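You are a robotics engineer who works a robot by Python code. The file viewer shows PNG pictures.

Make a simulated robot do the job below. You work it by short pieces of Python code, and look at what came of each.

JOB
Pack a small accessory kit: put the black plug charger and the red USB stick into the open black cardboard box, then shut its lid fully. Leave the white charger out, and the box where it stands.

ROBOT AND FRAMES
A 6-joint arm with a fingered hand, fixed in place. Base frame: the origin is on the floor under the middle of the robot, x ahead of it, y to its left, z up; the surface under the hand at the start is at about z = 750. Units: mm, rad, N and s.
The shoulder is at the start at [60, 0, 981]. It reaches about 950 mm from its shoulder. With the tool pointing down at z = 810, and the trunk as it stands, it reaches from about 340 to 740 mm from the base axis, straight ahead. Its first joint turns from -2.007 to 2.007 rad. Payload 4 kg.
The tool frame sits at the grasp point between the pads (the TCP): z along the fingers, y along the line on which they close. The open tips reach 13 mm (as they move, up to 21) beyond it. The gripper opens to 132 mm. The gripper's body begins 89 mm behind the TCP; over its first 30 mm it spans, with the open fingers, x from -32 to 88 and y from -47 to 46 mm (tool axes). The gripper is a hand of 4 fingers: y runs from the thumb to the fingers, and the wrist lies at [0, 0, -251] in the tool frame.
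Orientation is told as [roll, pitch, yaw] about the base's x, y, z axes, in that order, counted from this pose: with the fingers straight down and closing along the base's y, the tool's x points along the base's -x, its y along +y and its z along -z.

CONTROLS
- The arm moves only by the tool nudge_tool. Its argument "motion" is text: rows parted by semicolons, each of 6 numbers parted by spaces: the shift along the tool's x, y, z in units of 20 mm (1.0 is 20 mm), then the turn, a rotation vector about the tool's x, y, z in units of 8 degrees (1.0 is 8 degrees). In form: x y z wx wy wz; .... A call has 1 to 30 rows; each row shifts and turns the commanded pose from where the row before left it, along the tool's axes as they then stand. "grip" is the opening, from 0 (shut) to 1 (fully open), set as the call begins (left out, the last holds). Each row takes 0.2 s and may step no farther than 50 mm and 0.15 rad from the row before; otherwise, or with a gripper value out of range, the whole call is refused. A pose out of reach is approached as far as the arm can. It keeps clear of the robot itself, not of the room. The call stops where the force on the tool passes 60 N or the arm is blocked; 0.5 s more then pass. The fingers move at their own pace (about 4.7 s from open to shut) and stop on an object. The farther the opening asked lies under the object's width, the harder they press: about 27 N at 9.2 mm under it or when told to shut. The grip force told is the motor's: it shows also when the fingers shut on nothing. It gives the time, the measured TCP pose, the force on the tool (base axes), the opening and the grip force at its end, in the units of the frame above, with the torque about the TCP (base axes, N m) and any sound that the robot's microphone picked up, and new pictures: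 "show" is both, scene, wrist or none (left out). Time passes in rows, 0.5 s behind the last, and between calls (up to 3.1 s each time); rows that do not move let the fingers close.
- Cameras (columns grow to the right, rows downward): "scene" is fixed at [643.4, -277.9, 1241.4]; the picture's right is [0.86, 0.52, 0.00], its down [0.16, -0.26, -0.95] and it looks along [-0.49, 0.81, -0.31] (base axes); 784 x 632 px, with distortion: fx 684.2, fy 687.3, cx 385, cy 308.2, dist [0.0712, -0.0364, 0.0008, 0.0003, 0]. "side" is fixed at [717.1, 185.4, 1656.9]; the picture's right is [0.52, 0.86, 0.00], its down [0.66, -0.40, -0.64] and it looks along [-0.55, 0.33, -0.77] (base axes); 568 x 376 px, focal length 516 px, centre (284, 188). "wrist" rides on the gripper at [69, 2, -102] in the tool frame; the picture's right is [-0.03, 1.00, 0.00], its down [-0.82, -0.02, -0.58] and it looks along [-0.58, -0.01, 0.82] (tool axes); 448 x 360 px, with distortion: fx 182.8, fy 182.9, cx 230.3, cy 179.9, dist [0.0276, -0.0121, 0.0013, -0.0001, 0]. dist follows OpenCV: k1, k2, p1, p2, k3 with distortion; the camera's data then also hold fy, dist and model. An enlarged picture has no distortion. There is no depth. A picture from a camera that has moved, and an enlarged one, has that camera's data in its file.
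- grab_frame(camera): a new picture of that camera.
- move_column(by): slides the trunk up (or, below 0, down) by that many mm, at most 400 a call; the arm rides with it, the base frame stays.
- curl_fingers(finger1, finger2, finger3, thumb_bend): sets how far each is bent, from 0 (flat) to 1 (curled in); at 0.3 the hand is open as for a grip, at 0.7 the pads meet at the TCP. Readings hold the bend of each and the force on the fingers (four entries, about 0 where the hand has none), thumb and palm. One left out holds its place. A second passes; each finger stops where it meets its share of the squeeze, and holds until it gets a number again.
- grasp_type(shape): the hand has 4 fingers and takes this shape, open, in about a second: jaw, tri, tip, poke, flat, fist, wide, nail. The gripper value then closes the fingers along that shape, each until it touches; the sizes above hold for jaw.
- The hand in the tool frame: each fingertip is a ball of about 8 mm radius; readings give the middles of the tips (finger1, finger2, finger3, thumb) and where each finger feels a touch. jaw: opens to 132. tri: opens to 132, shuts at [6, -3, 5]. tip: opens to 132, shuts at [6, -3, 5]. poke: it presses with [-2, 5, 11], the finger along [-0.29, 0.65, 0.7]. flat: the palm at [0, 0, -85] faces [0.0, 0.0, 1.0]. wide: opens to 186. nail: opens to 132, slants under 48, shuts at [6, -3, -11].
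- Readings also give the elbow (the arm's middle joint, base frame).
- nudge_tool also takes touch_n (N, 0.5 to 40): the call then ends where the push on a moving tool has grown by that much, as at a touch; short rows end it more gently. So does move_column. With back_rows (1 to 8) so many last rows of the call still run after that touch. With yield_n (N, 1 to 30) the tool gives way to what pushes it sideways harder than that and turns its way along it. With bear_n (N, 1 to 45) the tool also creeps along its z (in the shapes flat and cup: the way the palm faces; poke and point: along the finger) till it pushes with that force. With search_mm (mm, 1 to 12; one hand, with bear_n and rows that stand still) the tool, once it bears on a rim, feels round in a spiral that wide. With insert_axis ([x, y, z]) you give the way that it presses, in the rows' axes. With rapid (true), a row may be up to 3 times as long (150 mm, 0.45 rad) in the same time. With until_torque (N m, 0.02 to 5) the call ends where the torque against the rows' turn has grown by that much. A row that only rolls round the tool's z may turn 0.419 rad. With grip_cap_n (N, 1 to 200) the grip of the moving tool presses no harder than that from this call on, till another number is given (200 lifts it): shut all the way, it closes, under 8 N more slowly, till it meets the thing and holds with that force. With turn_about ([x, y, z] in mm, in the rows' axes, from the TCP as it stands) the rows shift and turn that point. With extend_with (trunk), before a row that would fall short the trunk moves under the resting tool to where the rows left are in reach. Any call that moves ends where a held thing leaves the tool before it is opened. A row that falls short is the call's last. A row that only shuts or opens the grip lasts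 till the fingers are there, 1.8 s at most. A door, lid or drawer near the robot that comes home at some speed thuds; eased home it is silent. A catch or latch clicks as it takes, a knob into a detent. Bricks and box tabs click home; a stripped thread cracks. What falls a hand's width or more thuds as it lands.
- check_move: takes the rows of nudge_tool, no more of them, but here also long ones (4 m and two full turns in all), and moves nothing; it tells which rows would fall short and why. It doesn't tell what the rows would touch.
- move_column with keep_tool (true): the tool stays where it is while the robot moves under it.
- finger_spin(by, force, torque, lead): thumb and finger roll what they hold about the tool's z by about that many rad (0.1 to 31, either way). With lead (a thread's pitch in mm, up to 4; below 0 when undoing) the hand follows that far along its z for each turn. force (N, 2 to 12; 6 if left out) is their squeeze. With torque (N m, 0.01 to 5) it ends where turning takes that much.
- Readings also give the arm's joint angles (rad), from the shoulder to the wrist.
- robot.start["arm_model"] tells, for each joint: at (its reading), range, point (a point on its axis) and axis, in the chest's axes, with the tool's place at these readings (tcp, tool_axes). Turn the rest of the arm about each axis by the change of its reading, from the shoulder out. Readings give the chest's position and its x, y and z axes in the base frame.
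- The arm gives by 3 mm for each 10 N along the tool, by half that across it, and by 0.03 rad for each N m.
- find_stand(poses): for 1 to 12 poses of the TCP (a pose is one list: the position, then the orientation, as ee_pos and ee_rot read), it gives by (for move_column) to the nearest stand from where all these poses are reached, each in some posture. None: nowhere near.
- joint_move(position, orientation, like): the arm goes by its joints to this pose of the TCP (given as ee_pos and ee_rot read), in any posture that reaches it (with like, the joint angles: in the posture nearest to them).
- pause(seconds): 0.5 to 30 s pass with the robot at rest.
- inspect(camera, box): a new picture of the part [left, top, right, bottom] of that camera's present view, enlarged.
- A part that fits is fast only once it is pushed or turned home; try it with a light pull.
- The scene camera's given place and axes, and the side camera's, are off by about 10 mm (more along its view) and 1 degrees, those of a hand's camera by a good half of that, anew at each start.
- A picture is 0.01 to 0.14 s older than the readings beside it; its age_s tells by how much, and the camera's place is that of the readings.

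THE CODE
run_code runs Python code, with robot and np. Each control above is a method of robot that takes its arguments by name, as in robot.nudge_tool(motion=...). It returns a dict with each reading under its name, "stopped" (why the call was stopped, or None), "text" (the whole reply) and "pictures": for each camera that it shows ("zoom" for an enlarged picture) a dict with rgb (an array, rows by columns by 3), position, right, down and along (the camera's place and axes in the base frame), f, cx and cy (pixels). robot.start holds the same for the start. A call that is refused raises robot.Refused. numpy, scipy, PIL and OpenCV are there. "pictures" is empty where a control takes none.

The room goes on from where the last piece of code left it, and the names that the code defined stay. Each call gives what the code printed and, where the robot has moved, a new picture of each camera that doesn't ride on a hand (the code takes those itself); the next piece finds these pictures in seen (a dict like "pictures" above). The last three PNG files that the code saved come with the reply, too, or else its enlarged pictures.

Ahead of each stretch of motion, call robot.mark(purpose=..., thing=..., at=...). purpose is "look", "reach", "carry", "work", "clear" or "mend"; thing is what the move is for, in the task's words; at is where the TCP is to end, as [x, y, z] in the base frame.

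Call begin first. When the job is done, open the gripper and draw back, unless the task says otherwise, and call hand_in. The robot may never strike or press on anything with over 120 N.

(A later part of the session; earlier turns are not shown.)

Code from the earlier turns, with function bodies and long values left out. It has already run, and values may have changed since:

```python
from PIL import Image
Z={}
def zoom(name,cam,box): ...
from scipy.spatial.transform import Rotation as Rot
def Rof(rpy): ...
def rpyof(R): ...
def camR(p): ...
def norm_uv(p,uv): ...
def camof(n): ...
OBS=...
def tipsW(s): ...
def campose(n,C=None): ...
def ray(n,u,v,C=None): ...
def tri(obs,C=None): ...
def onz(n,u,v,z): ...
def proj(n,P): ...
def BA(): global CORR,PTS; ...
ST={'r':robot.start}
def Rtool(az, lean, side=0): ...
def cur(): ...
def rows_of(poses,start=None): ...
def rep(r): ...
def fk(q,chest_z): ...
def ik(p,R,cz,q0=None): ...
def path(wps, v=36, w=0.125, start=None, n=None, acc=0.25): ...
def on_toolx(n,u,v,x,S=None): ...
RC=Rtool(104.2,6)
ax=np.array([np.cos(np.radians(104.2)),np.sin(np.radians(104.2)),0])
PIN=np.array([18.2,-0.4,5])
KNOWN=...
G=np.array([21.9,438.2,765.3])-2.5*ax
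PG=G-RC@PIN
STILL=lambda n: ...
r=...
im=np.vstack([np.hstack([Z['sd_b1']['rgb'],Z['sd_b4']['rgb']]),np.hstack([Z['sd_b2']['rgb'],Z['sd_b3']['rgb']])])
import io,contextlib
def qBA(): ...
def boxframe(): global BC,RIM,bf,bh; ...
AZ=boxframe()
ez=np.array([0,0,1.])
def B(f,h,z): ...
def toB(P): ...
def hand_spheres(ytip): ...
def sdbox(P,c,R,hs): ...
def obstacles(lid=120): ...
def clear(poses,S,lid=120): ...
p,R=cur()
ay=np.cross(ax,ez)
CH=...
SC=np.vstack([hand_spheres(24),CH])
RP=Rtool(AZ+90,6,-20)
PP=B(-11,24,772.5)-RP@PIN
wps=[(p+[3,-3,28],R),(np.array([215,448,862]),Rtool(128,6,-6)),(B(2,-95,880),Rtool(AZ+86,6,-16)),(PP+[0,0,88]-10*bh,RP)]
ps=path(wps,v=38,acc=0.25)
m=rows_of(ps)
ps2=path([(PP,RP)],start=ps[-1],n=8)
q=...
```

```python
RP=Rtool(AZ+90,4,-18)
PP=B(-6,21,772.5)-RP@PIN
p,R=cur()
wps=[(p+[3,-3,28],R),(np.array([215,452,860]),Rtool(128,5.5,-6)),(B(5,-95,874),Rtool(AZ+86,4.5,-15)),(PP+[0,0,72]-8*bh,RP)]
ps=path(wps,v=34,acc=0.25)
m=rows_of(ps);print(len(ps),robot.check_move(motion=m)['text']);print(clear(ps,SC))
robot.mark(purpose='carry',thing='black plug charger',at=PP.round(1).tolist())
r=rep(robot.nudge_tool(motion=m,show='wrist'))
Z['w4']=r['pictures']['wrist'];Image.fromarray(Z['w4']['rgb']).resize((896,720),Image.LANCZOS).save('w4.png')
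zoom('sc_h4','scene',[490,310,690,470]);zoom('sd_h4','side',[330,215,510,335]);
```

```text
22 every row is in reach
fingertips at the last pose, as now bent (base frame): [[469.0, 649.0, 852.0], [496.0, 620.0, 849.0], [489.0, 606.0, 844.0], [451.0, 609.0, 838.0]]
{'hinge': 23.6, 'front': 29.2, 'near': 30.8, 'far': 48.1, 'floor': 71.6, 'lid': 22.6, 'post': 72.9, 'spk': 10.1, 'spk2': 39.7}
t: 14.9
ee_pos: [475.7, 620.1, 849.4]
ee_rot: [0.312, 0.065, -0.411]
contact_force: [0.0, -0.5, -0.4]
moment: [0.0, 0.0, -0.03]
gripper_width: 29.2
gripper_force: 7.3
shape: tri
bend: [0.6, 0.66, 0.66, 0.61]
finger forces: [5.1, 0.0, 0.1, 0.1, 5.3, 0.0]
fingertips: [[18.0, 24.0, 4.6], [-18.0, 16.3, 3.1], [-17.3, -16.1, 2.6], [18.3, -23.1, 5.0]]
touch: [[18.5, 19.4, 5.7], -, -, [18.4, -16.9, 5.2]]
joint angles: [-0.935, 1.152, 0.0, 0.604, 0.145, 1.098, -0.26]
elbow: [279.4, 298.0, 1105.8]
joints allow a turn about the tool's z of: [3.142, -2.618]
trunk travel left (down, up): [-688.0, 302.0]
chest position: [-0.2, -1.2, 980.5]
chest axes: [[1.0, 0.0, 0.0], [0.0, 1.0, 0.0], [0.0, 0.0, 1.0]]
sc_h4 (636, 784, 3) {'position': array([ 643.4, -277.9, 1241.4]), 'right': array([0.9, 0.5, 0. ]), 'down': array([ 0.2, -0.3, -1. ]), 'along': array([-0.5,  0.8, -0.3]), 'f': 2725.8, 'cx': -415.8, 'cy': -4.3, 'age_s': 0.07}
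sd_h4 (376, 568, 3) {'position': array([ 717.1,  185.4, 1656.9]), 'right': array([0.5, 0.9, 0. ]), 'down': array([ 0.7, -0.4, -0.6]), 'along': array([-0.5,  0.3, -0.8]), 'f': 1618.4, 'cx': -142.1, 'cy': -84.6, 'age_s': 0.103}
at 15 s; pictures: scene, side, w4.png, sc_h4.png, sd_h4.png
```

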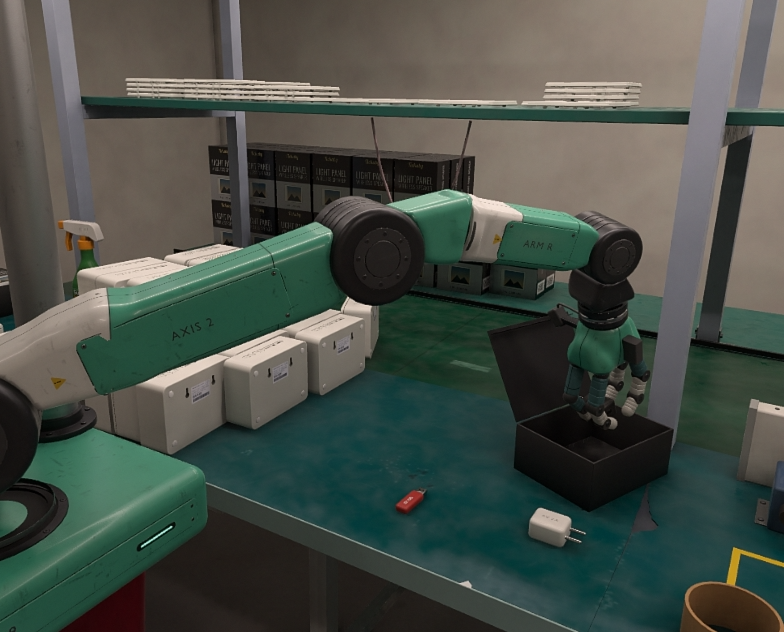

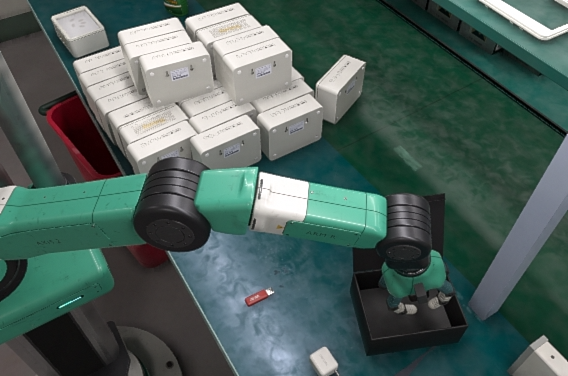

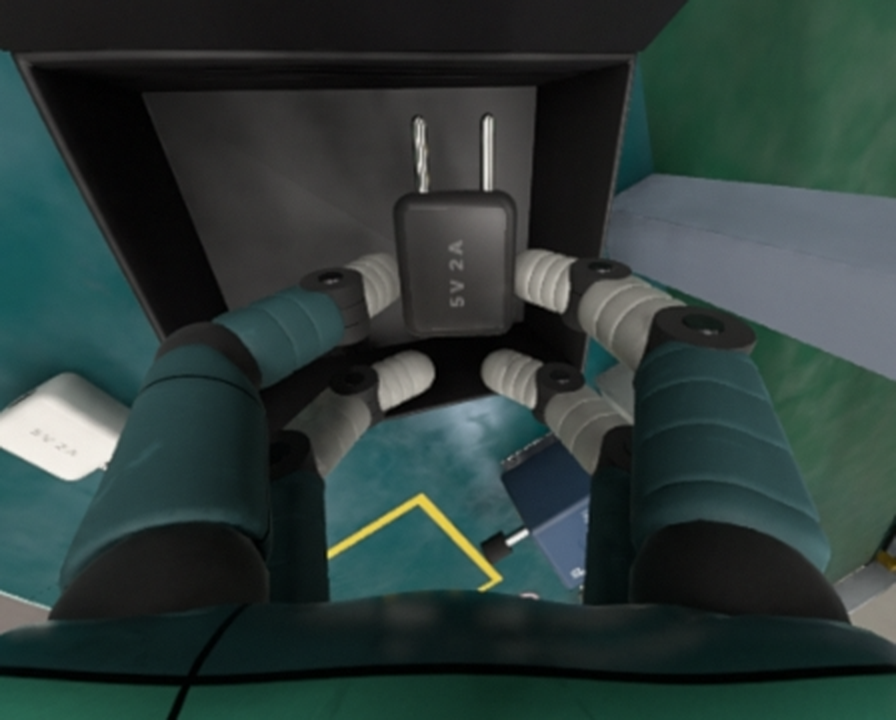

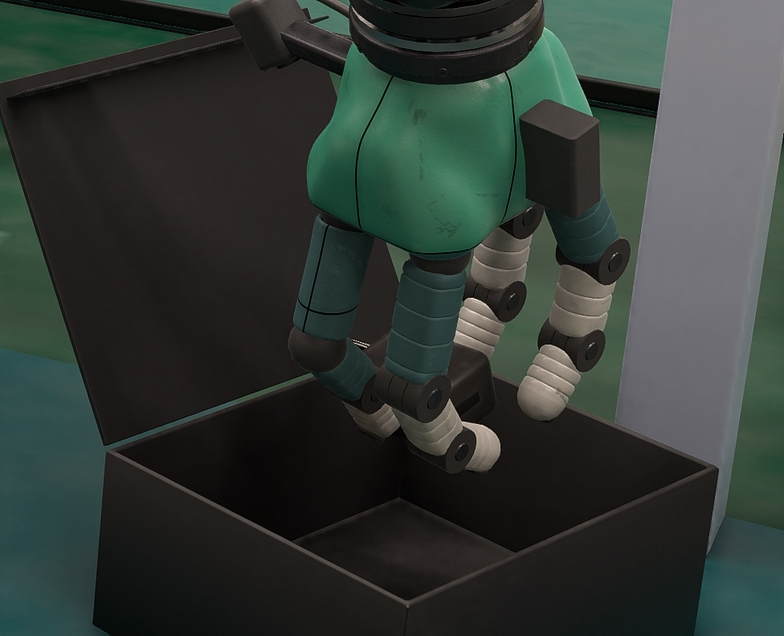

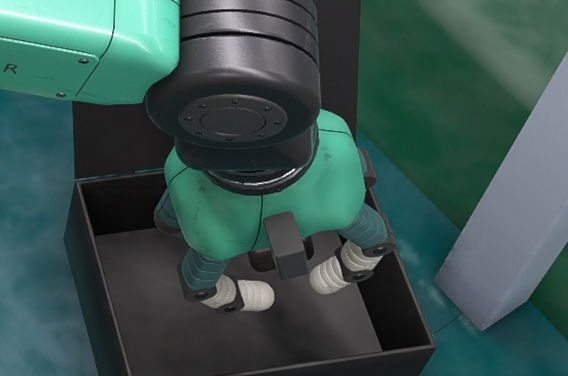

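```python
S4=ST['r'];T=tipsW(S4)
print(proj('sc_h4',T[1:3]),proj('sd_h4',T[1:3]),proj('w4',np.array([PTS['b_hn'],PTS['b_hf']]))*2)
KNOWN+=[(T[1],'sc_h4',542,396),(T[2],'sc_h4',476,447),(T[1],'sd_h4',325,279),(T[2],'sd_h4',260,296)]
OBS['b_hn'].append(('w4',13/2-.25,53/2-.25));OBS['b_hf'].append(('w4',635/2-.25,55/2-.25))
qBA();AZ=boxframe()
RP=Rtool(AZ+90,4,-18)
PP=B(-6,21,772.5)-RP@PIN
ps2=path([(PP,RP)],n=8)
print(PP,clear(ps2,SC),clear(ps2,hand_spheres(30)),clear(ps2[-1:],np.array(CH)))
```

```text
[[546.6 384.7]
 [484.5 430.3]] [[329.9 274.1]
 [270.6 287.7]] [[-10.3  43.3]
 [631.6  49. ]]
cost 65.0603630277363 n 120 table 750.6428636733002
[[  6.   -9.8 -19.8   0.9   0.3  -0.8]
 [  8.9  -3.3   8.9  -0.1   0.3   0.4]
 [ -0.7   7.9  -1.7   0.3   0.7  -0.3]]
b_hn [367.1 562.8 819.2]
b_hf [434.8 719.3 819.2]
b_ff [554.3 669.1 819. ]
b_fn [487.1 511.2 819. ]
g_hn [367.  562.6 750.6]
g_fn [486.9 511.2 750.6]
g_ff [554.2 669.3 750.7]
l_n [303.9 589.  937.3]
l_f [371.7 746.6 937. ]
u_c1 [282.7 435.6 756.6]
u_c2 [293.9 435.1 756.6]
u_h1 [285.  429.3 757.1]
u_h2 [290.9 429.4 756.9]
u_txt [286.  396.2 759.1]

box [460.8 615.6   0. ] 819.0986953034148 66.87415074747967 171.07555209298064 130.11425511036217
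[480.1 628.9 776.1] {'hinge': 13.7, 'front': 19.3, 'near': 29.9, 'far': 19.5, 'floor': -0.4, 'lid': 16.3, 'post': 61.8} {'hinge': 45.1, 'front': 19.3, 'near': 26.6, 'far': 14.9, 'floor': -0.7, 'lid': 22.5, 'post': 57.2} {'hinge': 14.0, 'front': 48.8, 'far': 40.8, 'floor': -0.4, 'lid': 51.0}
at 15 s; pictures: none, as the robot has not moved
```

```python
robot.mark(purpose='carry',thing='black plug charger',at=PP.round(1).tolist())
r=rep(robot.nudge_tool(motion=rows_of(path([(PP+[0,0,9],RP)],n=5))))
if r['stopped'] is None:
    p,R=cur()
    r=rep(robot.nudge_tool(motion=rows_of([(p-ez*1.8*i,R) for i in range(1,8)]),touch_n=2,show='wrist'))
zoom('w5','wrist',[110,10,350,202]);zoom('sd_h5','side',[330,235,510,355]);
```

```text
t: 16.5
ee_pos: [479.9, 628.8, 784.8]
ee_rot: [0.316, 0.07, -0.404]
contact_force: [0.5, 0.8, -0.6]
moment: [-0.02, -0.02, -0.03]
gripper_width: 27.2
gripper_force: 4.6
shape: tri
bend: [0.6, 0.67, 0.67, 0.61]
finger forces: [5.6, 0.0, 0.0, 0.0, 5.6, 0.1]
fingertips: [[18.0, 24.0, 4.6], [-18.8, 15.3, 2.6], [-18.3, -14.2, 3.3], [17.9, -22.7, 6.2]]
touch: [[17.6, 18.2, 5.2], -, -, [17.9, -18.2, 5.6]]
joint angles: [-0.935, 1.271, 0.0, 0.55, 0.162, 1.033, -0.284]
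elbow: [289.3, 309.6, 1058.7]
joints allow a turn about the tool's z of: [3.142, -2.618]
trunk travel left (down, up): [-688.0, 302.0]
chest position: [-0.2, -1.2, 980.5]
chest axes: [[1.0, 0.0, 0.0], [0.0, 1.0, 0.0], [0.0, 0.0, 1.0]]
t: 18.3
ee_pos: [480.8, 628.2, 776.2]
ee_rot: [0.315, 0.073, -0.403]
contact_force: [0.2, -0.1, -0.4]
moment: [-0.01, 0.01, 0.01]
gripper_width: 28.2
gripper_force: 5.3
shape: tri
bend: [0.6, 0.68, 0.67, 0.61]
finger forces: [5.9, 0.1, 0.1, 0.0, 5.8, 0.1]
fingertips: [[17.8, 24.6, 5.3], [-17.3, 14.2, 2.7], [-18.3, -14.2, 3.3], [17.5, -23.2, 4.5]]
touch: [[18.2, 19.1, 4.7], -, -, [18.4, -17.5, 5.2]]
joint angles: [-0.935, 1.278, 0.0, 0.56, 0.164, 1.018, -0.288]
elbow: [287.6, 309.7, 1057.5]
joints allow a turn about the tool's z of: [3.316, -2.618]
trunk travel left (down, up): [-688.0, 302.0]
chest position: [-0.2, -1.2, 980.5]
chest axes: [[1.0, 0.0, 0.0], [0.0, 1.0, 0.0], [0.0, 0.0, 1.0]]
stopped in row 7: the force on the tool changed by as much as was asked; the commanded pose now lies on the row's line, as far along as the tool got
w5 (358, 448, 3) {'position': array([410.6, 623.4, 877.4]), 'right': array([0.4, 0.9, 0.3]), 'down': array([ 0.7, -0.5,  0.5]), 'along': array([ 0.6,  0. , -0.8]), 'f': 344.6, 'cx': 224.4, 'cy': 316.6, 'age_s': 0.029}
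sd_h5 (376, 568, 3) {'position': array([ 717.1,  185.4, 1656.9]), 'right': array([0.5, 0.9, 0. ]), 'down': array([ 0.7, -0.4, -0.6]), 'along': array([-0.5,  0.3, -0.8]), 'f': 1618.4, 'cx': -142.1, 'cy': -147.3, 'age_s': 0.081}
at 18 s; pictures: scene, side, w5.png, sd_h5.png
```

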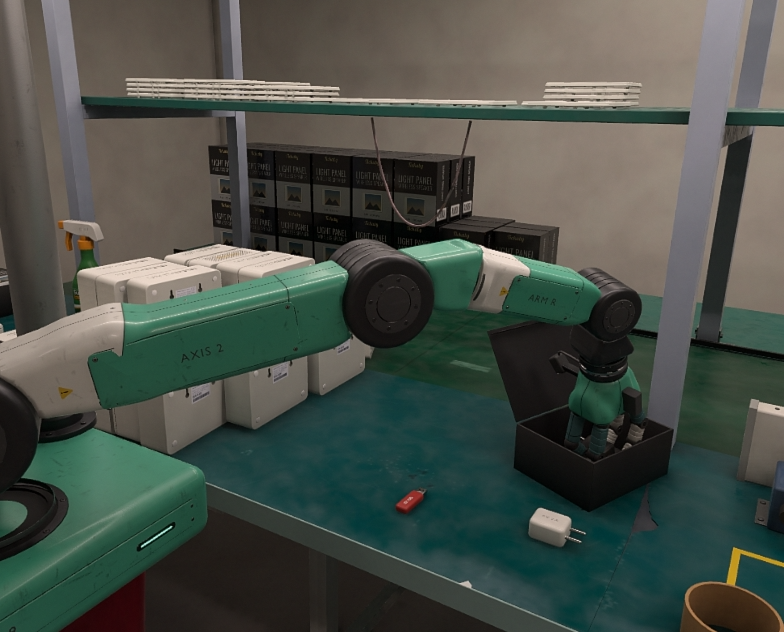

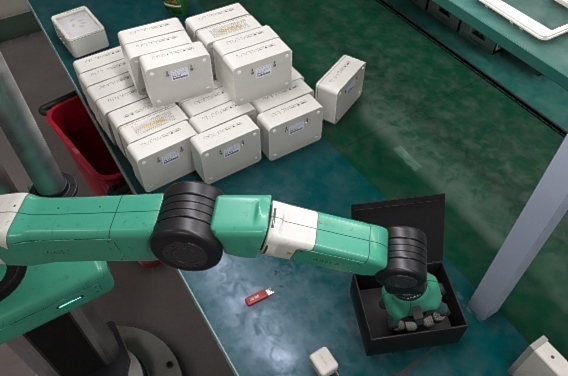

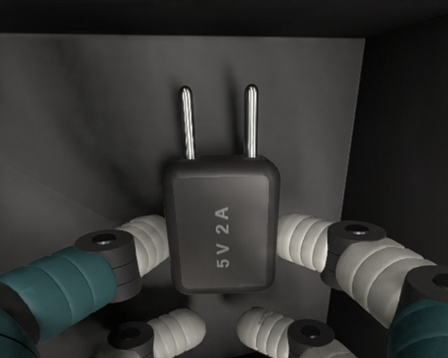

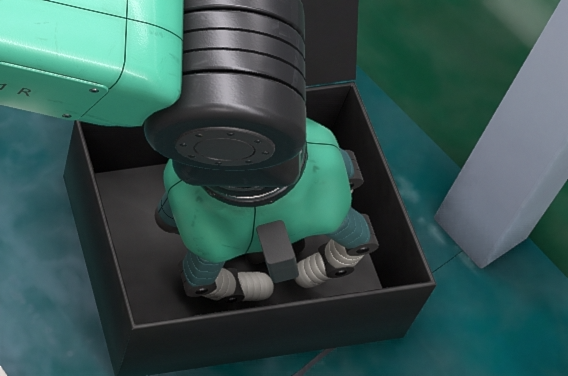

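```python
robot.mark(purpose='clear',thing='black plug charger',at=cur()[0].round(1).tolist())
r=rep(robot.nudge_tool(motion=STILL(1),grip=46/132))
zoom('w6','wrist',[110,10,350,202]);zoom('sd_h6','side',[330,235,510,355]);
print('usb top')
U=[onz('sd_usb',*uv,756) for uv in [(199,190),(300,143),(222,246),(328,196),(196,226),(328,164)]]
for u in U: print(u)
```

```text
t: 19.7
ee_pos: [479.8, 628.7, 777.3]
ee_rot: [0.319, 0.072, -0.4]
contact_force: [1.0, 0.5, 0.9]
mean force: [0.09, 0.29, 0.03]
moment: [-0.02, -0.03, 0.02]
gripper_width: 44.6
gripper_force: 0.0
shape: tri
bend: [0.56, 0.57, 0.57, 0.56]
finger forces: [0.0, 0.0, 1.3, 0.1, 0.0, 0.0]
fingertips: [[18.1, 31.0, 6.1], [-18.0, 30.4, 5.2], [-17.9, -28.5, 4.6], [17.7, -31.0, 5.5]]
touch: [-, -, [-23.3, -27.7, 14.4], -]
joint angles: [-0.935, 1.276, 0.0, 0.559, 0.164, 1.018, -0.288]
elbow: [287.8, 313.0, 1059.4]
joints allow a turn about the tool's z of: [3.316, -2.618]
trunk travel left (down, up): [-688.0, 302.0]
chest position: [-0.3, -1.2, 980.6]
chest axes: [[1.0, 0.0, 0.0001], [0.0, 1.0, 0.0001], [-0.0001, -0.0001, 1.0]]
w6 (358, 448, 3) {'position': array([411.2, 624.5, 879. ]), 'right': array([0.4, 0.9, 0.3]), 'down': array([ 0.7, -0.5,  0.5]), 'along': array([ 0.6,  0. , -0.8]), 'f': 344.6, 'cx': 224.4, 'cy': 316.6, 'age_s': 0.042}
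sd_h6 (376, 568, 3) {'position': array([ 717.1,  185.4, 1656.9]), 'right': array([0.5, 0.9, 0. ]), 'down': array([ 0.7, -0.4, -0.6]), 'along': array([-0.5,  0.3, -0.8]), 'f': 1618.4, 'cx': -142.1, 'cy': -147.3, 'age_s': 0.093}
usb top
[275.5 384.  756. ]
[277.9 418.4 756. ]
[295.5 380.8 756. ]
[298.  416.5 756. ]
[285.6 377.3 756. ]
[288.6 422.1 756. ]
at 20 s; pictures: scene, side, w6.png, sd_h6.png
```

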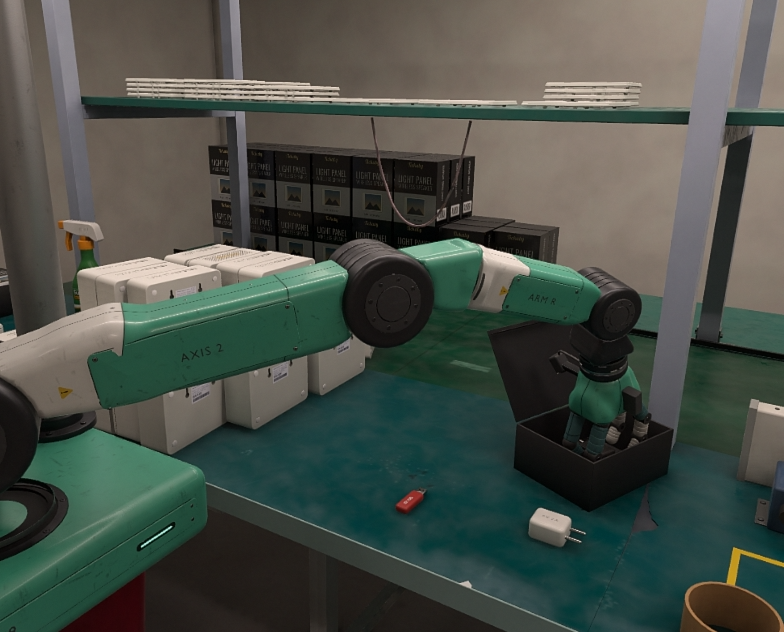

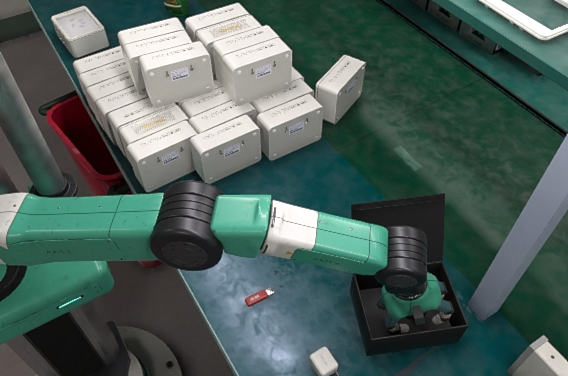

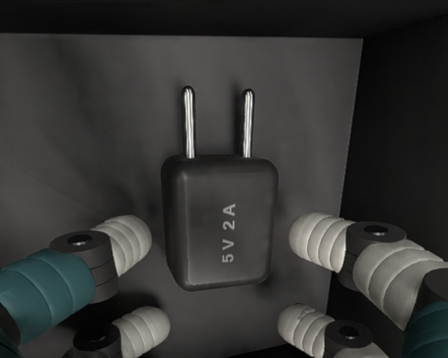

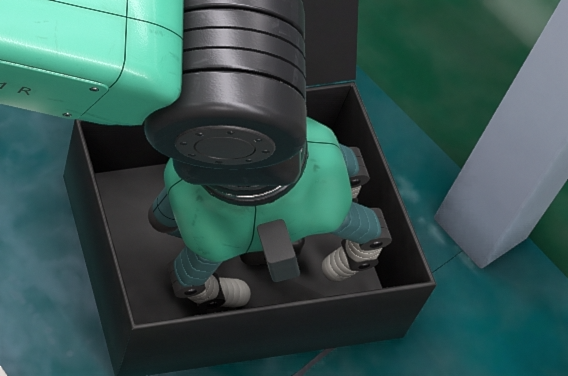

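```python
p,R=cur()
wps=[(p+[0,0,24]-3*bh,R),(B(16,-22,872),Rtool(AZ+82,3,-14))]
ps=path(wps,v=30)
print(len(ps),clear(ps,hand_spheres(31)),clear(ps[-1:],hand_spheres(74)))
UC=np.array([287.0,399.7,750.5]);UAZ=86.0
RU=Rtool(UAZ,0)
preU=UC+[0,0,48]
ps2=path([(np.array([375,490,868]),Rtool(122,2,-6)),(preU+[14,14,32],Rtool(92,0,0)),(preU,RU)],start=ps[-1],n=16)
print(len(ps2),clear(ps2,hand_spheres(74)))
robot.mark(purpose='clear',thing='black plug charger',at=ps[-1][0].round(1).tolist())
r=rep(robot.nudge_tool(motion=rows_of(ps),show='wrist'))
Z['w7']=r['pictures']['wrist'];Image.fromarray(Z['w7']['rgb']).resize((896,720),Image.LANCZOS).save('w7.png')
```

```text
5 {'hinge': 47.6, 'front': 20.3, 'near': 27.1, 'far': 15.4, 'floor': 11.3, 'lid': 28.8, 'post': 57.9} {'hinge': 50.7, 'front': 42.1, 'near': 22.3, 'far': 64.9, 'lid': 51.4, 'post': 65.0}
16 {'hinge': 47.3, 'front': 44.7, 'near': 23.9, 'far': 66.1, 'lid': 44.6, 'post': 68.4, 'white': 58.9}
t: 21.2
ee_pos: [467.2, 589.3, 871.4]
ee_rot: [0.244, 0.048, -0.546]
contact_force: [-0.9, -0.5, 0.1]
moment: [-0.02, 0.01, -0.01]
gripper_width: 45.4
gripper_force: 0.2
shape: tri
bend: [0.56, 0.56, 0.56, 0.56]
finger forces: [0.0, 0.0, 0.0, 0.1, 0.0, 0.0]
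fingertips: [[18.1, 31.0, 6.1], [-17.5, 31.2, 5.2], [-17.4, -30.7, 4.9], [17.7, -31.0, 5.5]]
joint angles: [-0.942, 1.044, 0.0, 0.752, 0.075, 1.108, -0.101]
elbow: [267.2, 288.8, 1145.9]
joints allow a turn about the tool's z of: [2.967, -2.793]
trunk travel left (down, up): [-688.0, 302.0]
chest position: [-0.1, -1.2, 980.5]
chest axes: [[1.0, 0.0, -0.0002], [0.0, 1.0, -0.0001], [0.0002, 0.0001, 1.0]]
at 21 s; pictures: scene, side, w7.png
```

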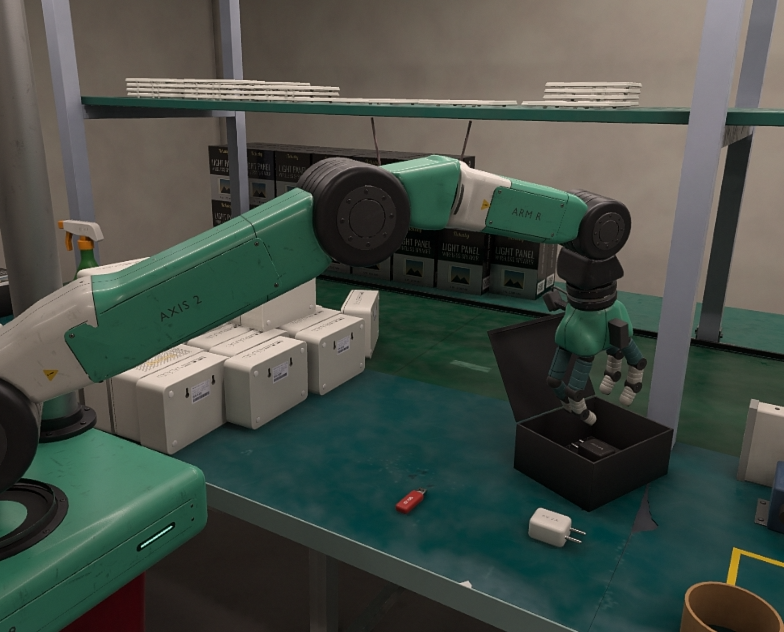

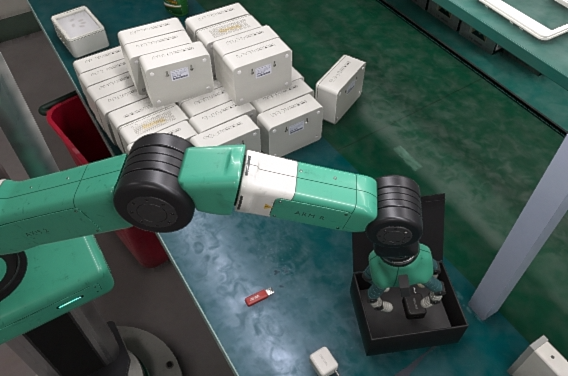

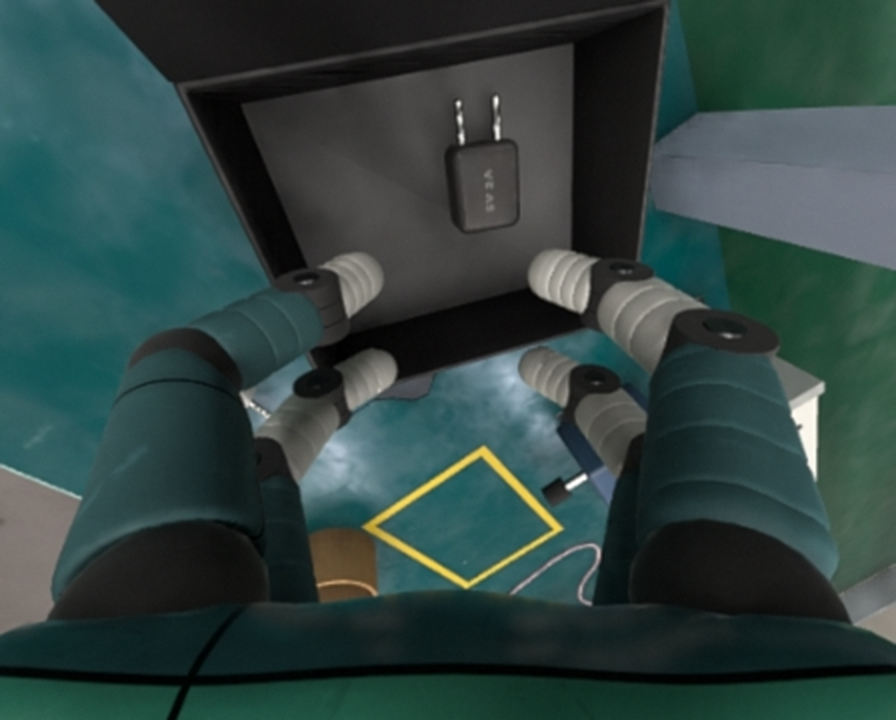

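```python
robot.mark(purpose='reach',thing='red USB stick',at=[287,400,752])
r=rep(robot.grasp_type(shape='nail'))
preU=UC+[0,0,32]
ps=path([(np.array([375,490,864]),Rtool(120,1.5,-6)),(preU+[14,14,36],Rtool(92,0,0)),(preU,RU)],n=16)
print(len(ps),clear(ps,hand_spheres(74)))
r=rep(robot.nudge_tool(motion=rows_of(ps),grip=30/132,show='wrist'))
Z['w8']=r['pictures']['wrist'];Image.fromarray(Z['w8']['rgb']).resize((896,720),Image.LANCZOS).save('w8.png')
zoom('w8_a','wrist',[160,85,300,197])
zoom('sc_h8','scene',[340,400,490,520]);
```

```text
t: 22.1
ee_pos: [467.2, 589.4, 871.3]
ee_rot: [0.243, 0.05, -0.546]
contact_force: [0.2, -1.6, -0.6]
moment: [-0.03, -0.02, -0.02]
gripper_width: 123.3
gripper_force: 0.0
shape: nail
bend: [0.3, 0.31, 0.3, 0.33]
finger forces: [0.0, 0.1, 0.0, 0.0, 0.0, 0.0]
fingertips: [[18.1, 72.6, 4.7], [-17.7, 72.6, 5.9], [-17.9, -74.1, 5.3], [18.2, -72.8, 5.1]]
joint angles: [-0.942, 1.044, 0.0, 0.75, 0.075, 1.108, -0.103]
elbow: [267.2, 288.8, 1145.9]
trunk travel left (down, up): [-688.0, 302.0]
chest position: [-0.2, -1.2, 980.5]
chest axes: [[1.0, 0.0, 0.0], [0.0, 1.0, 0.0], [0.0, 0.0, 1.0]]
16 {'hinge': 46.7, 'front': 44.2, 'near': 23.1, 'far': 65.0, 'lid': 41.6, 'post': 67.7, 'white': 54.7}
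t: 25.8
ee_pos: [286.3, 398.9, 782.0]
ee_rot: [-0.002, -0.004, -1.637]
contact_force: [-1.0, 0.4, 0.7]
moment: [0.0, 0.02, 0.02]
gripper_width: 30.3
gripper_force: 0.1
shape: nail
bend: [0.66, 0.66, 0.66, 0.51]
finger forces: [0.0, 0.1, 0.0, 0.0, 0.0, 0.0]
fingertips: [[18.0, 23.8, -11.5], [-17.3, 24.1, -10.8], [-17.3, -21.8, -10.4], [18.1, -22.5, -11.0]]
joint angles: [-1.054, 0.656, 0.0, 1.916, 0.0, 0.572, 1.121]
elbow: [194.5, 230.0, 1264.0]
joints allow a turn about the tool's z of: [1.745, -4.014]
trunk travel left (down, up): [-688.0, 302.0]
chest position: [-0.3, -1.2, 980.5]
chest axes: [[1.0, 0.0, 0.0001], [0.0, 1.0, 0.0], [-0.0001, 0.0, 1.0]]
w8_a (358, 448, 3) {'position': array([292.9, 467.3, 884.2]), 'right': array([ 1. , -0.1, -0. ]), 'down': array([-0.1, -0.8,  0.6]), 'along': array([-0.1, -0.6, -0.8]), 'f': 587.6, 'cx': 224.9, 'cy': 303.3, 'age_s': 0.037}
sc_h8 (636, 784, 3) {'position': array([ 643.4, -277.9, 1241.4]), 'right': array([0.9, 0.5, 0. ]), 'down': array([ 0.2, -0.3, -1. ]), 'along': array([-0.5,  0.8, -0.3]), 'f': 3586.5, 'cx': 235.3, 'cy': -469.4, 'age_s': 0.124}
at 26 s; pictures: scene, side, w8.png, w8_a.png, sc_h8.png
```

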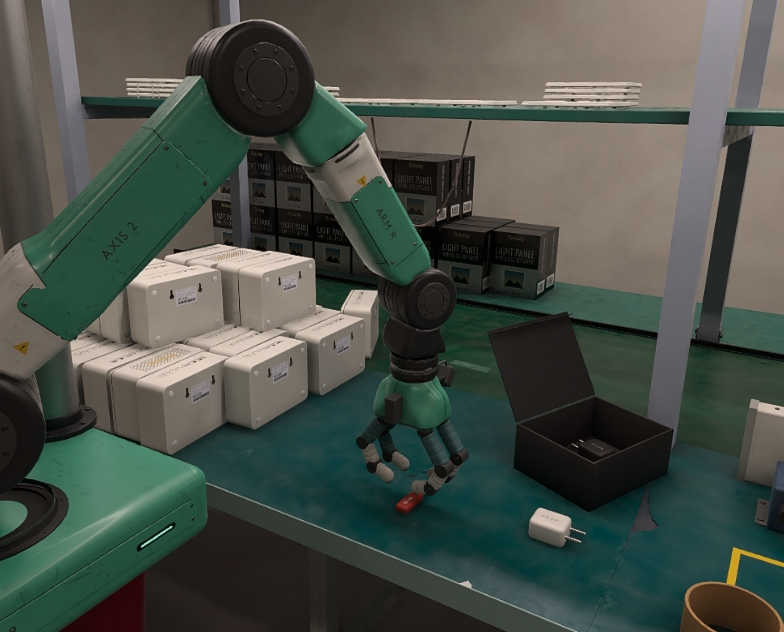

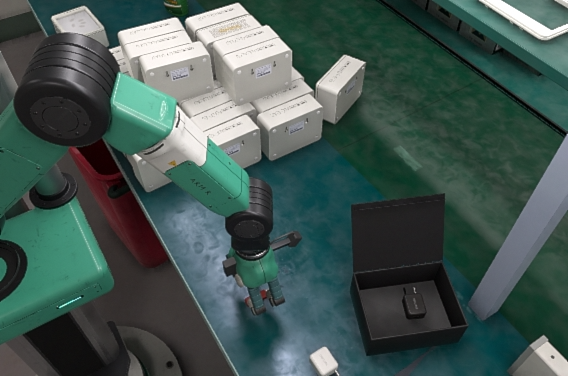

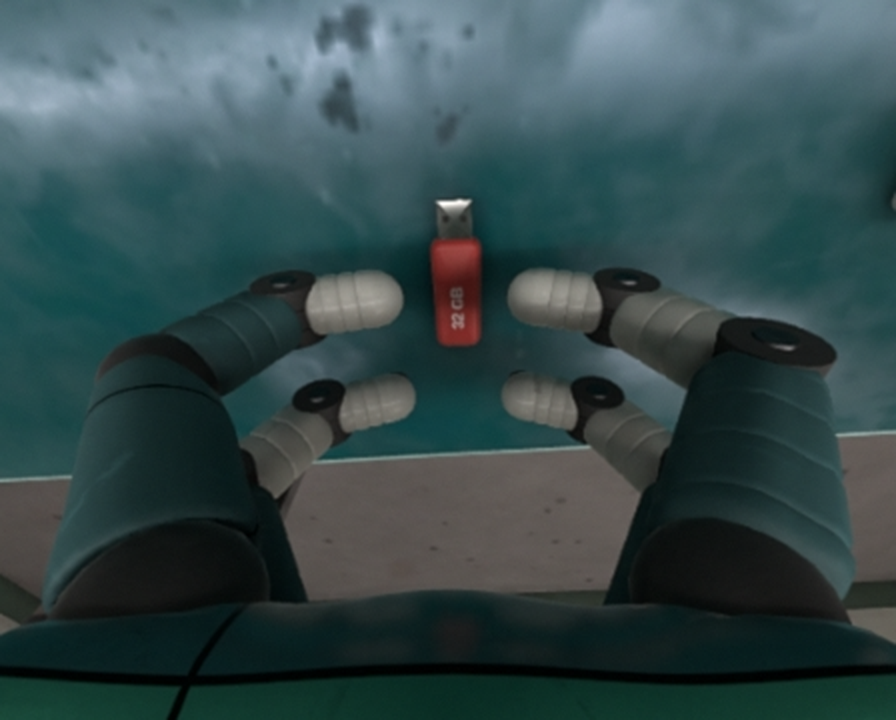

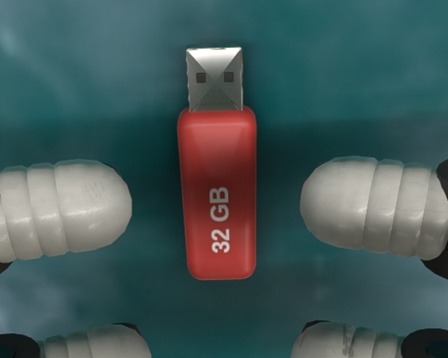

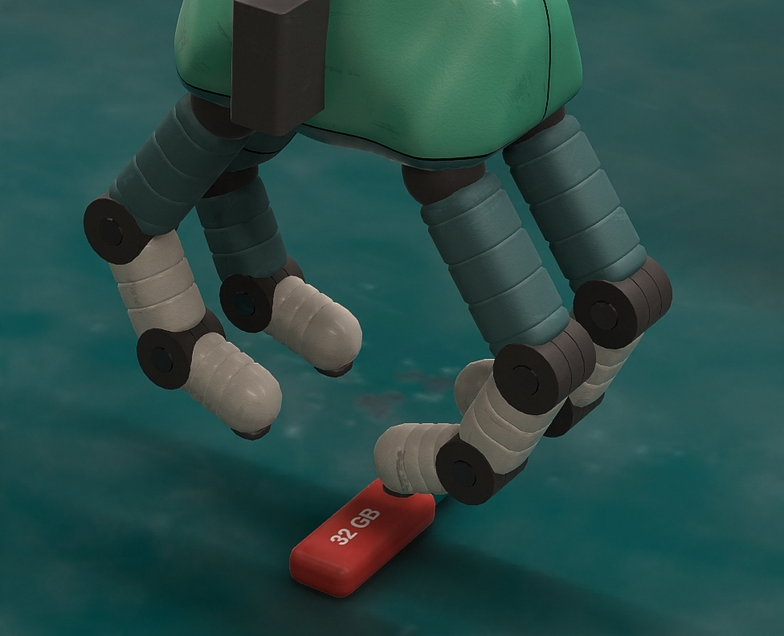

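```python
S8=ST['r'];T=tipsW(S8)
OBS['u_c1'].append(('w8_a',186,48));OBS['u_c2'].append(('w8_a',242,48));OBS['u_h1'].append(('w8_a',201,77));OBS['u_h2'].append(('w8_a',229,77));OBS['u_txt'].append(('w8_a',219,220))
KNOWN+=[(T[1],'sc_h8',406,454),(T[2],'sc_h8',249,398),(T[3],'sc_h8',331,337),(T[0],'w8_a',345,200),(T[3],'w8_a',88,203)]
qBA()
c=[onz('w8_a',*uv,756) for uv in [(177,130),(186,265),(257,130),(256,265),(217,109),(221,280)]]
print('w',np.linalg.norm(c[0]-c[2]),np.linalg.norm(c[1]-c[3]),'l',np.linalg.norm(c[4]-c[5]))
d=(c[0]+c[2]-c[1]-c[3]);print(np.degrees(np.arctan2(d[1],d[0])),(c[4]+c[5])/2)
for nm,uv,x in [('f2 pip',(524,382),-28),('f2 dip',(462,474),-27),('f3 pip',(109,231),-28),('f3 dip',(160,359),-27),('f3tip',(249,398),-17.5),('f2tip',(406,454),-17.5),('nail3',(260,436),-19),('nail2',(388,492),-17)]:
    print(nm,on_toolx('sc_h8',*uv,x))
AZ=boxframe()
print('charger',[toB(onz('w7',u/2,v/2,775)) for u,v in [(451,146),(517,139),(520,226),(461,235),(488,190)]],[toB(onz('w7',u/2,v/2,766)) for u,v in [(458,99),(496,94)]])
print('box',[toB(onz('w7',u/2,v/2,819)) for u,v in [(175,83),(667,0)]],[toB(onz('w7',u/2,v/2,753)) for u,v in [(242,103),(573,44)]])
zoom('sd_in','side',[345,255,480,360]);
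```

```text
cost 71.68320020647192 n 140 table 750.3126598488036
[[  5.3  -8.  -20.2   1.    0.3  -0.8]
 [  7.5  -3.5   8.4  -0.1   0.4   0.4]
 [ -0.3   7.5  -1.5   0.3   0.7  -0.3]]
b_hn [367.  562.9 818.7]
b_hf [434.9 719.7 818.8]
b_ff [554.5 669.  818.6]
b_fn [487.2 510.9 818.7]
g_hn [367.  562.6 750.2]
g_fn [487.1 511.  750.3]
g_ff [554.5 669.2 750.4]
l_n [303.9 588.9 937.1]
l_f [372.  746.6 936.9]
u_c1 [282.6 435.3 756.3]
u_c2 [294.2 434.4 756.8]
u_h1 [284.9 429.1 756.8]
u_h2 [291.  428.8 756.9]
u_txt [286.  395.8 759. ]

w 18.44840865236743 18.648674839978305 l 46.01786954969406
86.59753709245942 [286.2 398.6 756. ]
f2 pip [-28.   59.7 -49.8]
f2 dip [-27.   43.9 -19.7]
f3 pip [-28.  -58.2 -50.4]
f3 dip [-27.  -43.  -19.8]
f3tip [-17.5 -22.8 -11.7]
f2tip [-17.5  22.8 -12.7]
nail3 [-19.  -18.2  -3.4]
nail2 [-17.   17.8  -0.2]
box [460.9 615.6   0. ] 818.693382848481 66.81237242230134 171.3206023477253 130.4183362807024
charger [array([-30.9,   6.1, 775. ]), array([-27.9,  40.2, 775. ]), array([ 14.5,  38.7, 775. ]), array([ 11.6,   4. , 775. ]), array([ -7.8,  22.3, 775. ])] [array([-48.8,  15. , 766. ]), array([-47.8,  34.3, 766. ])]
box [array([-65.1, -85.9, 819. ]), array([-64.5,  83.3, 819. ])] [array([-62.8, -82.5, 753. ]), array([-62.1,  82.1, 753. ])]
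sd_in (376, 568, 3) {'position': array([ 717.1,  185.4, 1656.9]), 'right': array([0.5, 0.9, 0. ]), 'down': array([ 0.7, -0.4, -0.6]), 'along': array([-0.5,  0.3, -0.8]), 'f': 1849.7, 'cx': -176.2, 'cy': -239.9, 'age_s': 0.089}
at 26 s; pictures: sd_in.png
```

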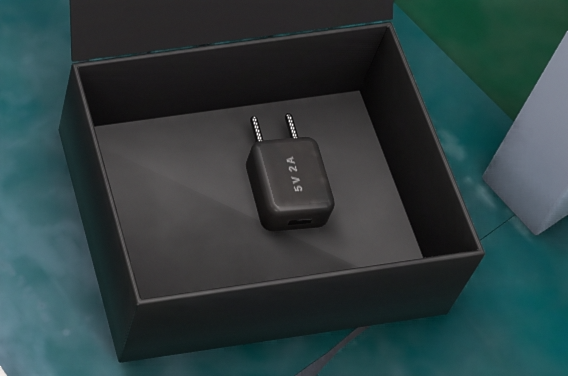

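```python
from scipy.optimize import minimize
def nail_spheres(yt):
    pip=np.array([59+(yt-23)*0.43,-50-(yt-23)*0.3]);dip=np.array([yt+20.5,-19.7]);S=[]
    for x in (18,-18):
        for s in (1,-1):
            J=[np.array([30,-85.]),pip,dip,np.array([yt,-11.])]
            for a,b,r in zip(J,J[1:],(10,9.3,8.5)):
                for t in np.linspace(0,1,5):
                    q=a+(b-a)*t;S.append([x,s*q[0],q[1],r])
    return np.vstack([S,hand_spheres(20)[60:]])
RB=np.array([bf,bh,ez]).T
CHO=(B(-8,22.3,765.5),RB@Rot.from_euler('z',-3,degrees=True).as_matrix(),np.array([21.5,17.8,12.3]))
CHP=(B(-39,24,765.5),CHO[1],np.array([11,11.5,2]))
_obst=obstacles
def obstacles(lid=120):
    o=_obst(lid);o['charger']=CHO;o['pins']=CHP;return o
def stick_s(off): return np.array([[off+a,b,-6.5,4.4] for a in (-19,0,19) for b in (-5,5)]+[[off+34,b,-6.5,2.3] for b in (-4,4)])
OB={k:(c,R_,np.array(h)) for k,(c,R_,h) in obstacles().items() if k in('hinge','front','near','far','floor','lid','charger','pins')}
rng=np.random.default_rng(0)
for off in (0,-18,18):
    S=np.vstack([nail_spheres(21),nail_spheres(17)[:60],stick_s(off)]);res=[]
    def pose(x): return B(x[0],x[1],x[2]),Rtool(AZ+x[3],x[4],x[5])
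    def cons(x):
        p,R=pose(x);P=p+S[:,:3]@R.T
        c=[(sdbox(P,*OB[k])-S[:,3]).min()-{'floor':0,'lid':8}.get(k,3.5) for k in OB]
        st=P[-8:].copy();st[:,2]=765;c.append(sdbox(st,*CHO).min()-7)
        w=p-R[:,2]*251;c.append(686-np.linalg.norm(w-[60,-1,980]));return np.array(c)
    def obj(x):
        p,R=pose(x);return (p+R@[off,0,-6.5])[2]-757.7
    for i in range(24):
        x0=[rng.uniform(-15,25),rng.uniform(-30,0),785,rng.uniform(-40,135),rng.uniform(-10,15),rng.uniform(-25,10)]
        s=minimize(obj,x0,constraints={'type':'ineq','fun':cons},method='SLSQP',bounds=[(-50,50),(-60,60),(745,810),(-60,150),(-35,35),(-35,35)],options={'maxiter':80})
        if cons(s.x).min()>-0.3: res.append((s.fun,s.x))
    res.sort(key=lambda a:a[0]);print('off',off)
    for f_,x in res[:8]: print(round(f_,1),x)
```

```text
off 0
30.0 [ 12.5  -6.3 781.4 -51.6  14.9  -0.2]
30.0 [ 12.5  -6.3 781.4 -51.6  14.9  -0.2]
30.2 [  9.6  -6.  781.6 129.1 -12.6  -2. ]
30.2 [  9.6  -6.  781.6 129.1 -12.6  -2. ]
30.2 [  9.6  -6.  781.6 129.1 -12.6  -2. ]
30.2 [  9.6  -6.  781.6 129.1 -12.6  -2. ]
30.2 [  9.6  -6.  781.6 129.1 -12.6  -2. ]
30.2 [  9.6  -6.  781.6 129.1 -12.6  -2. ]
off -18
25.4 [ 16.2  -9.7 782.4 -50.3  17.7  -4.3]
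29.1 [ 27.8 -25.5 790.6 -12.2  29.7 -24.2]
29.1 [ 27.8 -23.9 790.6 -12.2  29.7 -24.2]
29.3 [ 27.8  -8.4 792.1 -13.7  34.1 -21.9]
29.5 [ 27.9  -5.8 789.4 -10.8  24.6 -26.3]
33.7 [ -9.6 -14.7 790.6  43.4  17.7   2.2]
33.7 [ -9.6 -14.7 790.6  43.4  17.7   2.2]
33.8 [ -7.2 -15.2 789.8  42.6  14.8   0.6]
off 18
27.0 [  9.9  -6.7 782.3 129.4 -12.8  -1.6]
27.0 [  9.9  -6.7 782.3 129.4 -12.8  -1.6]
27.0 [  9.9  -6.7 782.3 129.4 -12.8  -1.6]
27.0 [  9.9  -6.7 782.3 129.4 -12.8  -1.6]
27.0 [  9.9  -6.7 782.3 129.4 -12.8  -1.6]
27.0 [  9.9  -6.7 782.3 129.4 -12.8  -1.6]
27.0 [  9.9  -6.7 782.3 129.4 -12.8  -1.6]
30.2 [-14.1  -4.8 781.  133.1   2.9 -21.7]
at 26 s; pictures: none, as the robot has not moved
```

```python
RU=Rtool(86.4,0)
PU=np.array([286.0,398.6,752.3])
robot.mark(purpose='reach',thing='red USB stick',at=[286,398.6,748])
r=rep(robot.nudge_tool(motion=rows_of(path([(PU,RU)],n=4))))
if r['stopped'] is None:
    r=rep(robot.nudge_tool(motion=STILL(4),bear_n=3))
zoom('w9_a','wrist',[160,105,300,217])
zoom('sc_h9','scene',[360,455,470,543]);
```

```text
t: 27.1
ee_pos: [287.1, 399.0, 754.4]
ee_rot: [0.0, 0.008, -1.637]
contact_force: [0.5, 0.6, 0.4]
moment: [0.0, 0.01, -0.02]
gripper_width: 30.3
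gripper_force: 0.0
shape: nail
bend: [0.66, 0.66, 0.66, 0.51]
finger forces: [0.0, 0.0, 0.0, 0.0, 0.1, 0.1]
fingertips: [[18.0, 23.8, -11.5], [-17.3, 24.1, -10.8], [-17.3, -21.8, -10.4], [18.1, -22.5, -11.0]]
joint angles: [-1.052, 0.712, 0.0, 1.937, 0.009, 0.485, 1.112]
elbow: [200.0, 244.7, 1250.9]
joints allow a turn about the tool's z of: [1.92, -4.014]
trunk travel left (down, up): [-688.0, 302.0]
chest position: [-0.2, -1.2, 980.5]
chest axes: [[1.0, 0.0, 0.0], [0.0, 1.0, 0.0], [0.0, 0.0, 1.0]]
t: 28.3
ee_pos: [286.8, 398.9, 748.8]
ee_rot: [0.0, 0.008, -1.635]
contact_force: [0.2, -0.3, 0.0]
mean force: [0.0, 0.05, 0.15]
moment: [0.03, -0.01, 0.0]
gripper_width: 30.3
gripper_force: 0.0
shape: nail
bend: [0.66, 0.66, 0.66, 0.51]
finger forces: [0.0, 0.1, 0.1, 0.0, 0.1, 0.0]
fingertips: [[18.0, 23.8, -11.5], [-17.3, 24.1, -10.8], [-17.3, -21.8, -10.4], [18.1, -22.5, -11.0]]
joint angles: [-1.052, 0.721, 0.0, 1.939, 0.009, 0.475, 1.112]
elbow: [202.4, 249.1, 1249.2]
joints allow a turn about the tool's z of: [1.92, -4.014]
trunk travel left (down, up): [-688.0, 302.0]
chest position: [-0.2, -1.2, 980.5]
chest axes: [[1.0, 0.0, 0.0], [0.0, 1.0, 0.0], [0.0, 0.0, 1.0]]
w9_a (358, 448, 3) {'position': array([293.6, 467.3, 851.1]), 'right': array([ 1. , -0.1, -0. ]), 'down': array([-0.1, -0.8,  0.6]), 'along': array([-0.1, -0.6, -0.8]), 'f': 586.2, 'cx': 224.9, 'cy': 239.5, 'age_s': 0.019}
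sc_h9 (636, 784, 3) {'position': array([ 643.4, -277.9, 1241.4]), 'right': array([0.9, 0.5, 0. ]), 'down': array([ 0.2, -0.3, -1. ]), 'along': array([-0.5,  0.8, -0.3]), 'f': 4898.8, 'cx': 178.5, 'cy': -1032.6, 'age_s': 0.072}
at 28 s; pictures: scene, side, w9_a.png, sc_h9.png
```

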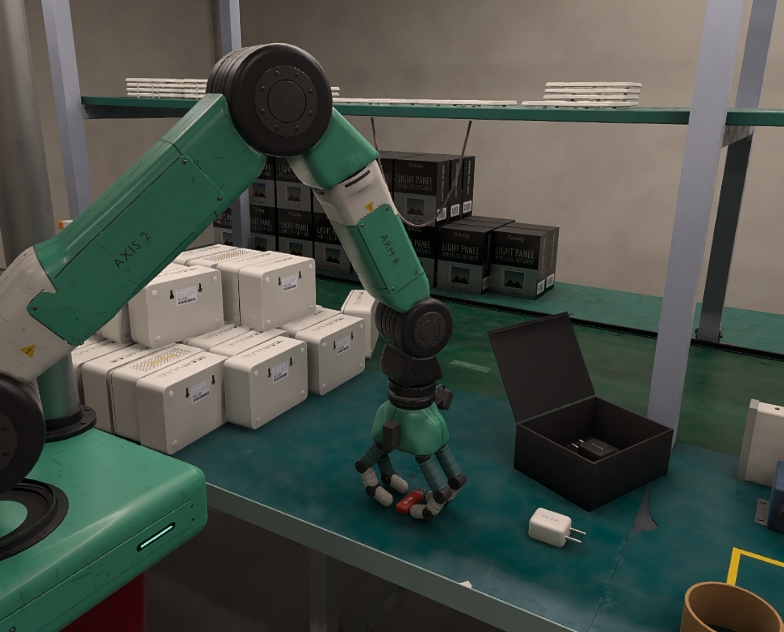

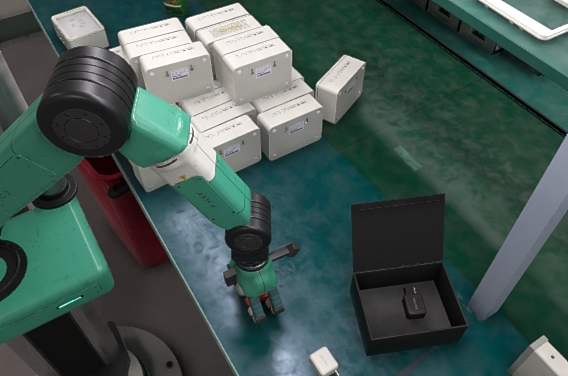

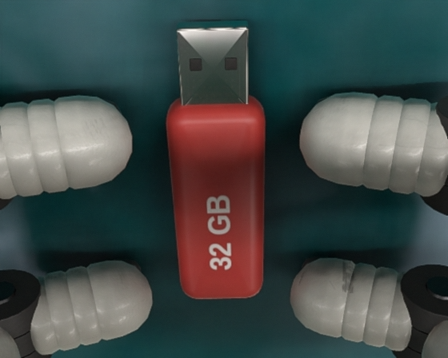

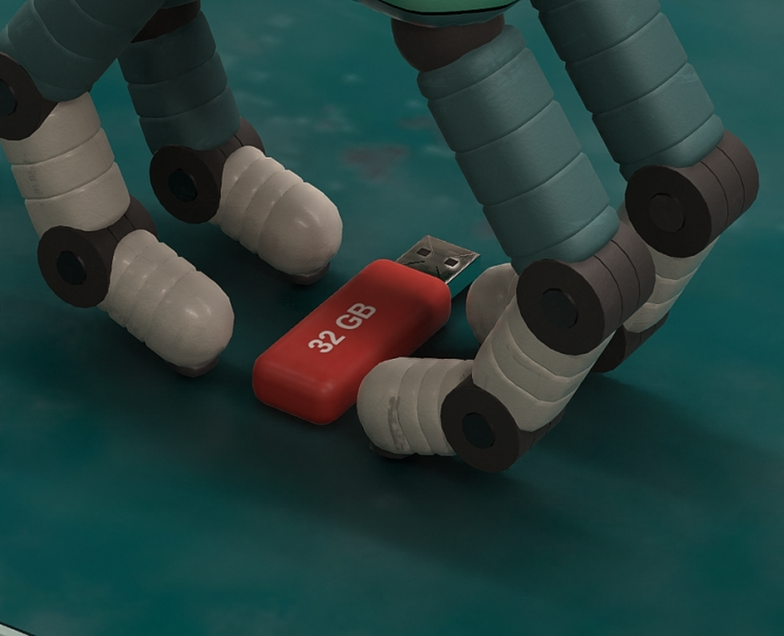

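```python
r=rep(robot.nudge_tool(motion='0.03 -0.04 0.03 0 0 0; '+STILL(3),bear_n=3))
print(sum(r['finger forces']))
if sum(r['finger forces'])>1.0:
    r=rep(robot.nudge_tool(motion=STILL(3),grip=0,grip_cap_n=6,bear_n=3))
zoom('w10_a','wrist',[160,105,300,217])
zoom('sc_h10','scene',[360,455,470,543]);
```

```text
t: 29.5
ee_pos: [285.5, 399.2, 747.0]
ee_rot: [0.0, 0.008, -1.635]
contact_force: [0.5, -0.4, 4.4]
mean force: [-0.21, -0.06, 1.91]
moment: [-0.06, 0.02, 0.04]
gripper_width: 30.3
gripper_force: 0.0
shape: nail
bend: [0.66, 0.66, 0.66, 0.51]
finger forces: [0.0, 1.7, 1.8, 0.0, 0.6, 0.0]
fingertips: [[18.0, 23.8, -11.5], [-17.3, 24.1, -10.8], [-17.3, -21.8, -10.4], [18.1, -22.5, -11.0]]
touch: [-, [-21.1, 18.8, -3.3], [-21.4, -18.2, -3.3], [18.3, -23.4, -2.9]]
joint angles: [-1.054, 0.728, 0.0, 1.937, 0.009, 0.471, 1.114]
elbow: [201.5, 251.1, 1246.2]
joints allow a turn about the tool's z of: [1.92, -4.014]
trunk travel left (down, up): [-688.0, 302.0]
chest position: [-0.3, -1.4, 980.6]
chest axes: [[1.0, 0.0, 0.0001], [0.0, 1.0, 0.0002], [-0.0001, -0.0002, 1.0]]
4.1
t: 31.9
ee_pos: [285.1, 399.5, 746.0]
ee_rot: [0.0, 0.008, -1.635]
contact_force: [0.8, -0.3, 2.3]
mean force: [-0.09, 0.14, 2.78]
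moment: [0.01, 0.03, -0.01]
gripper_width: 15.8
gripper_force: 5.8
shape: nail
bend: [0.72, 0.72, 0.71, 0.55]
finger forces: [4.7, 5.4, 6.2, 0.1, 3.7, 0.0]
fingertips: [[17.8, 14.2, -10.6], [-18.9, 14.1, -13.3], [-17.4, -15.7, -11.6], [18.2, -16.0, -12.1]]
touch: [[17.7, 8.6, -9.9], [-18.7, 8.3, -9.8], [-17.9, -11.3, -10.4], [18.8, -9.6, -12.0]]
joint angles: [-1.056, 0.728, 0.0, 1.939, 0.007, 0.468, 1.115]
elbow: [199.1, 248.4, 1246.8]
joints allow a turn about the tool's z of: [1.92, -4.014]
trunk travel left (down, up): [-688.0, 302.0]
chest position: [-0.3, -1.3, 980.6]
chest axes: [[1.0, 0.0, 0.0001], [0.0, 1.0, 0.0001], [-0.0001, -0.0001, 1.0]]
w10_a (358, 448, 3) {'position': array([291.2, 466.6, 847.4]), 'right': array([ 1. , -0.1,  0. ]), 'down': array([-0.1, -0.8,  0.6]), 'along': array([-0.1, -0.6, -0.8]), 'f': 586.2, 'cx': 224.9, 'cy': 239.5, 'age_s': 0.04}
sc_h10 (636, 784, 3) {'position': array([ 643.4, -277.9, 1241.4]), 'right': array([0.9, 0.5, 0. ]), 'down': array([ 0.2, -0.3, -1. ]), 'along': array([-0.5,  0.8, -0.3]), 'f': 4898.8, 'cx': 178.5, 'cy': -1032.6, 'age_s': 0.127}
at 32 s; pictures: scene, side, w10_a.png, sc_h10.png
```

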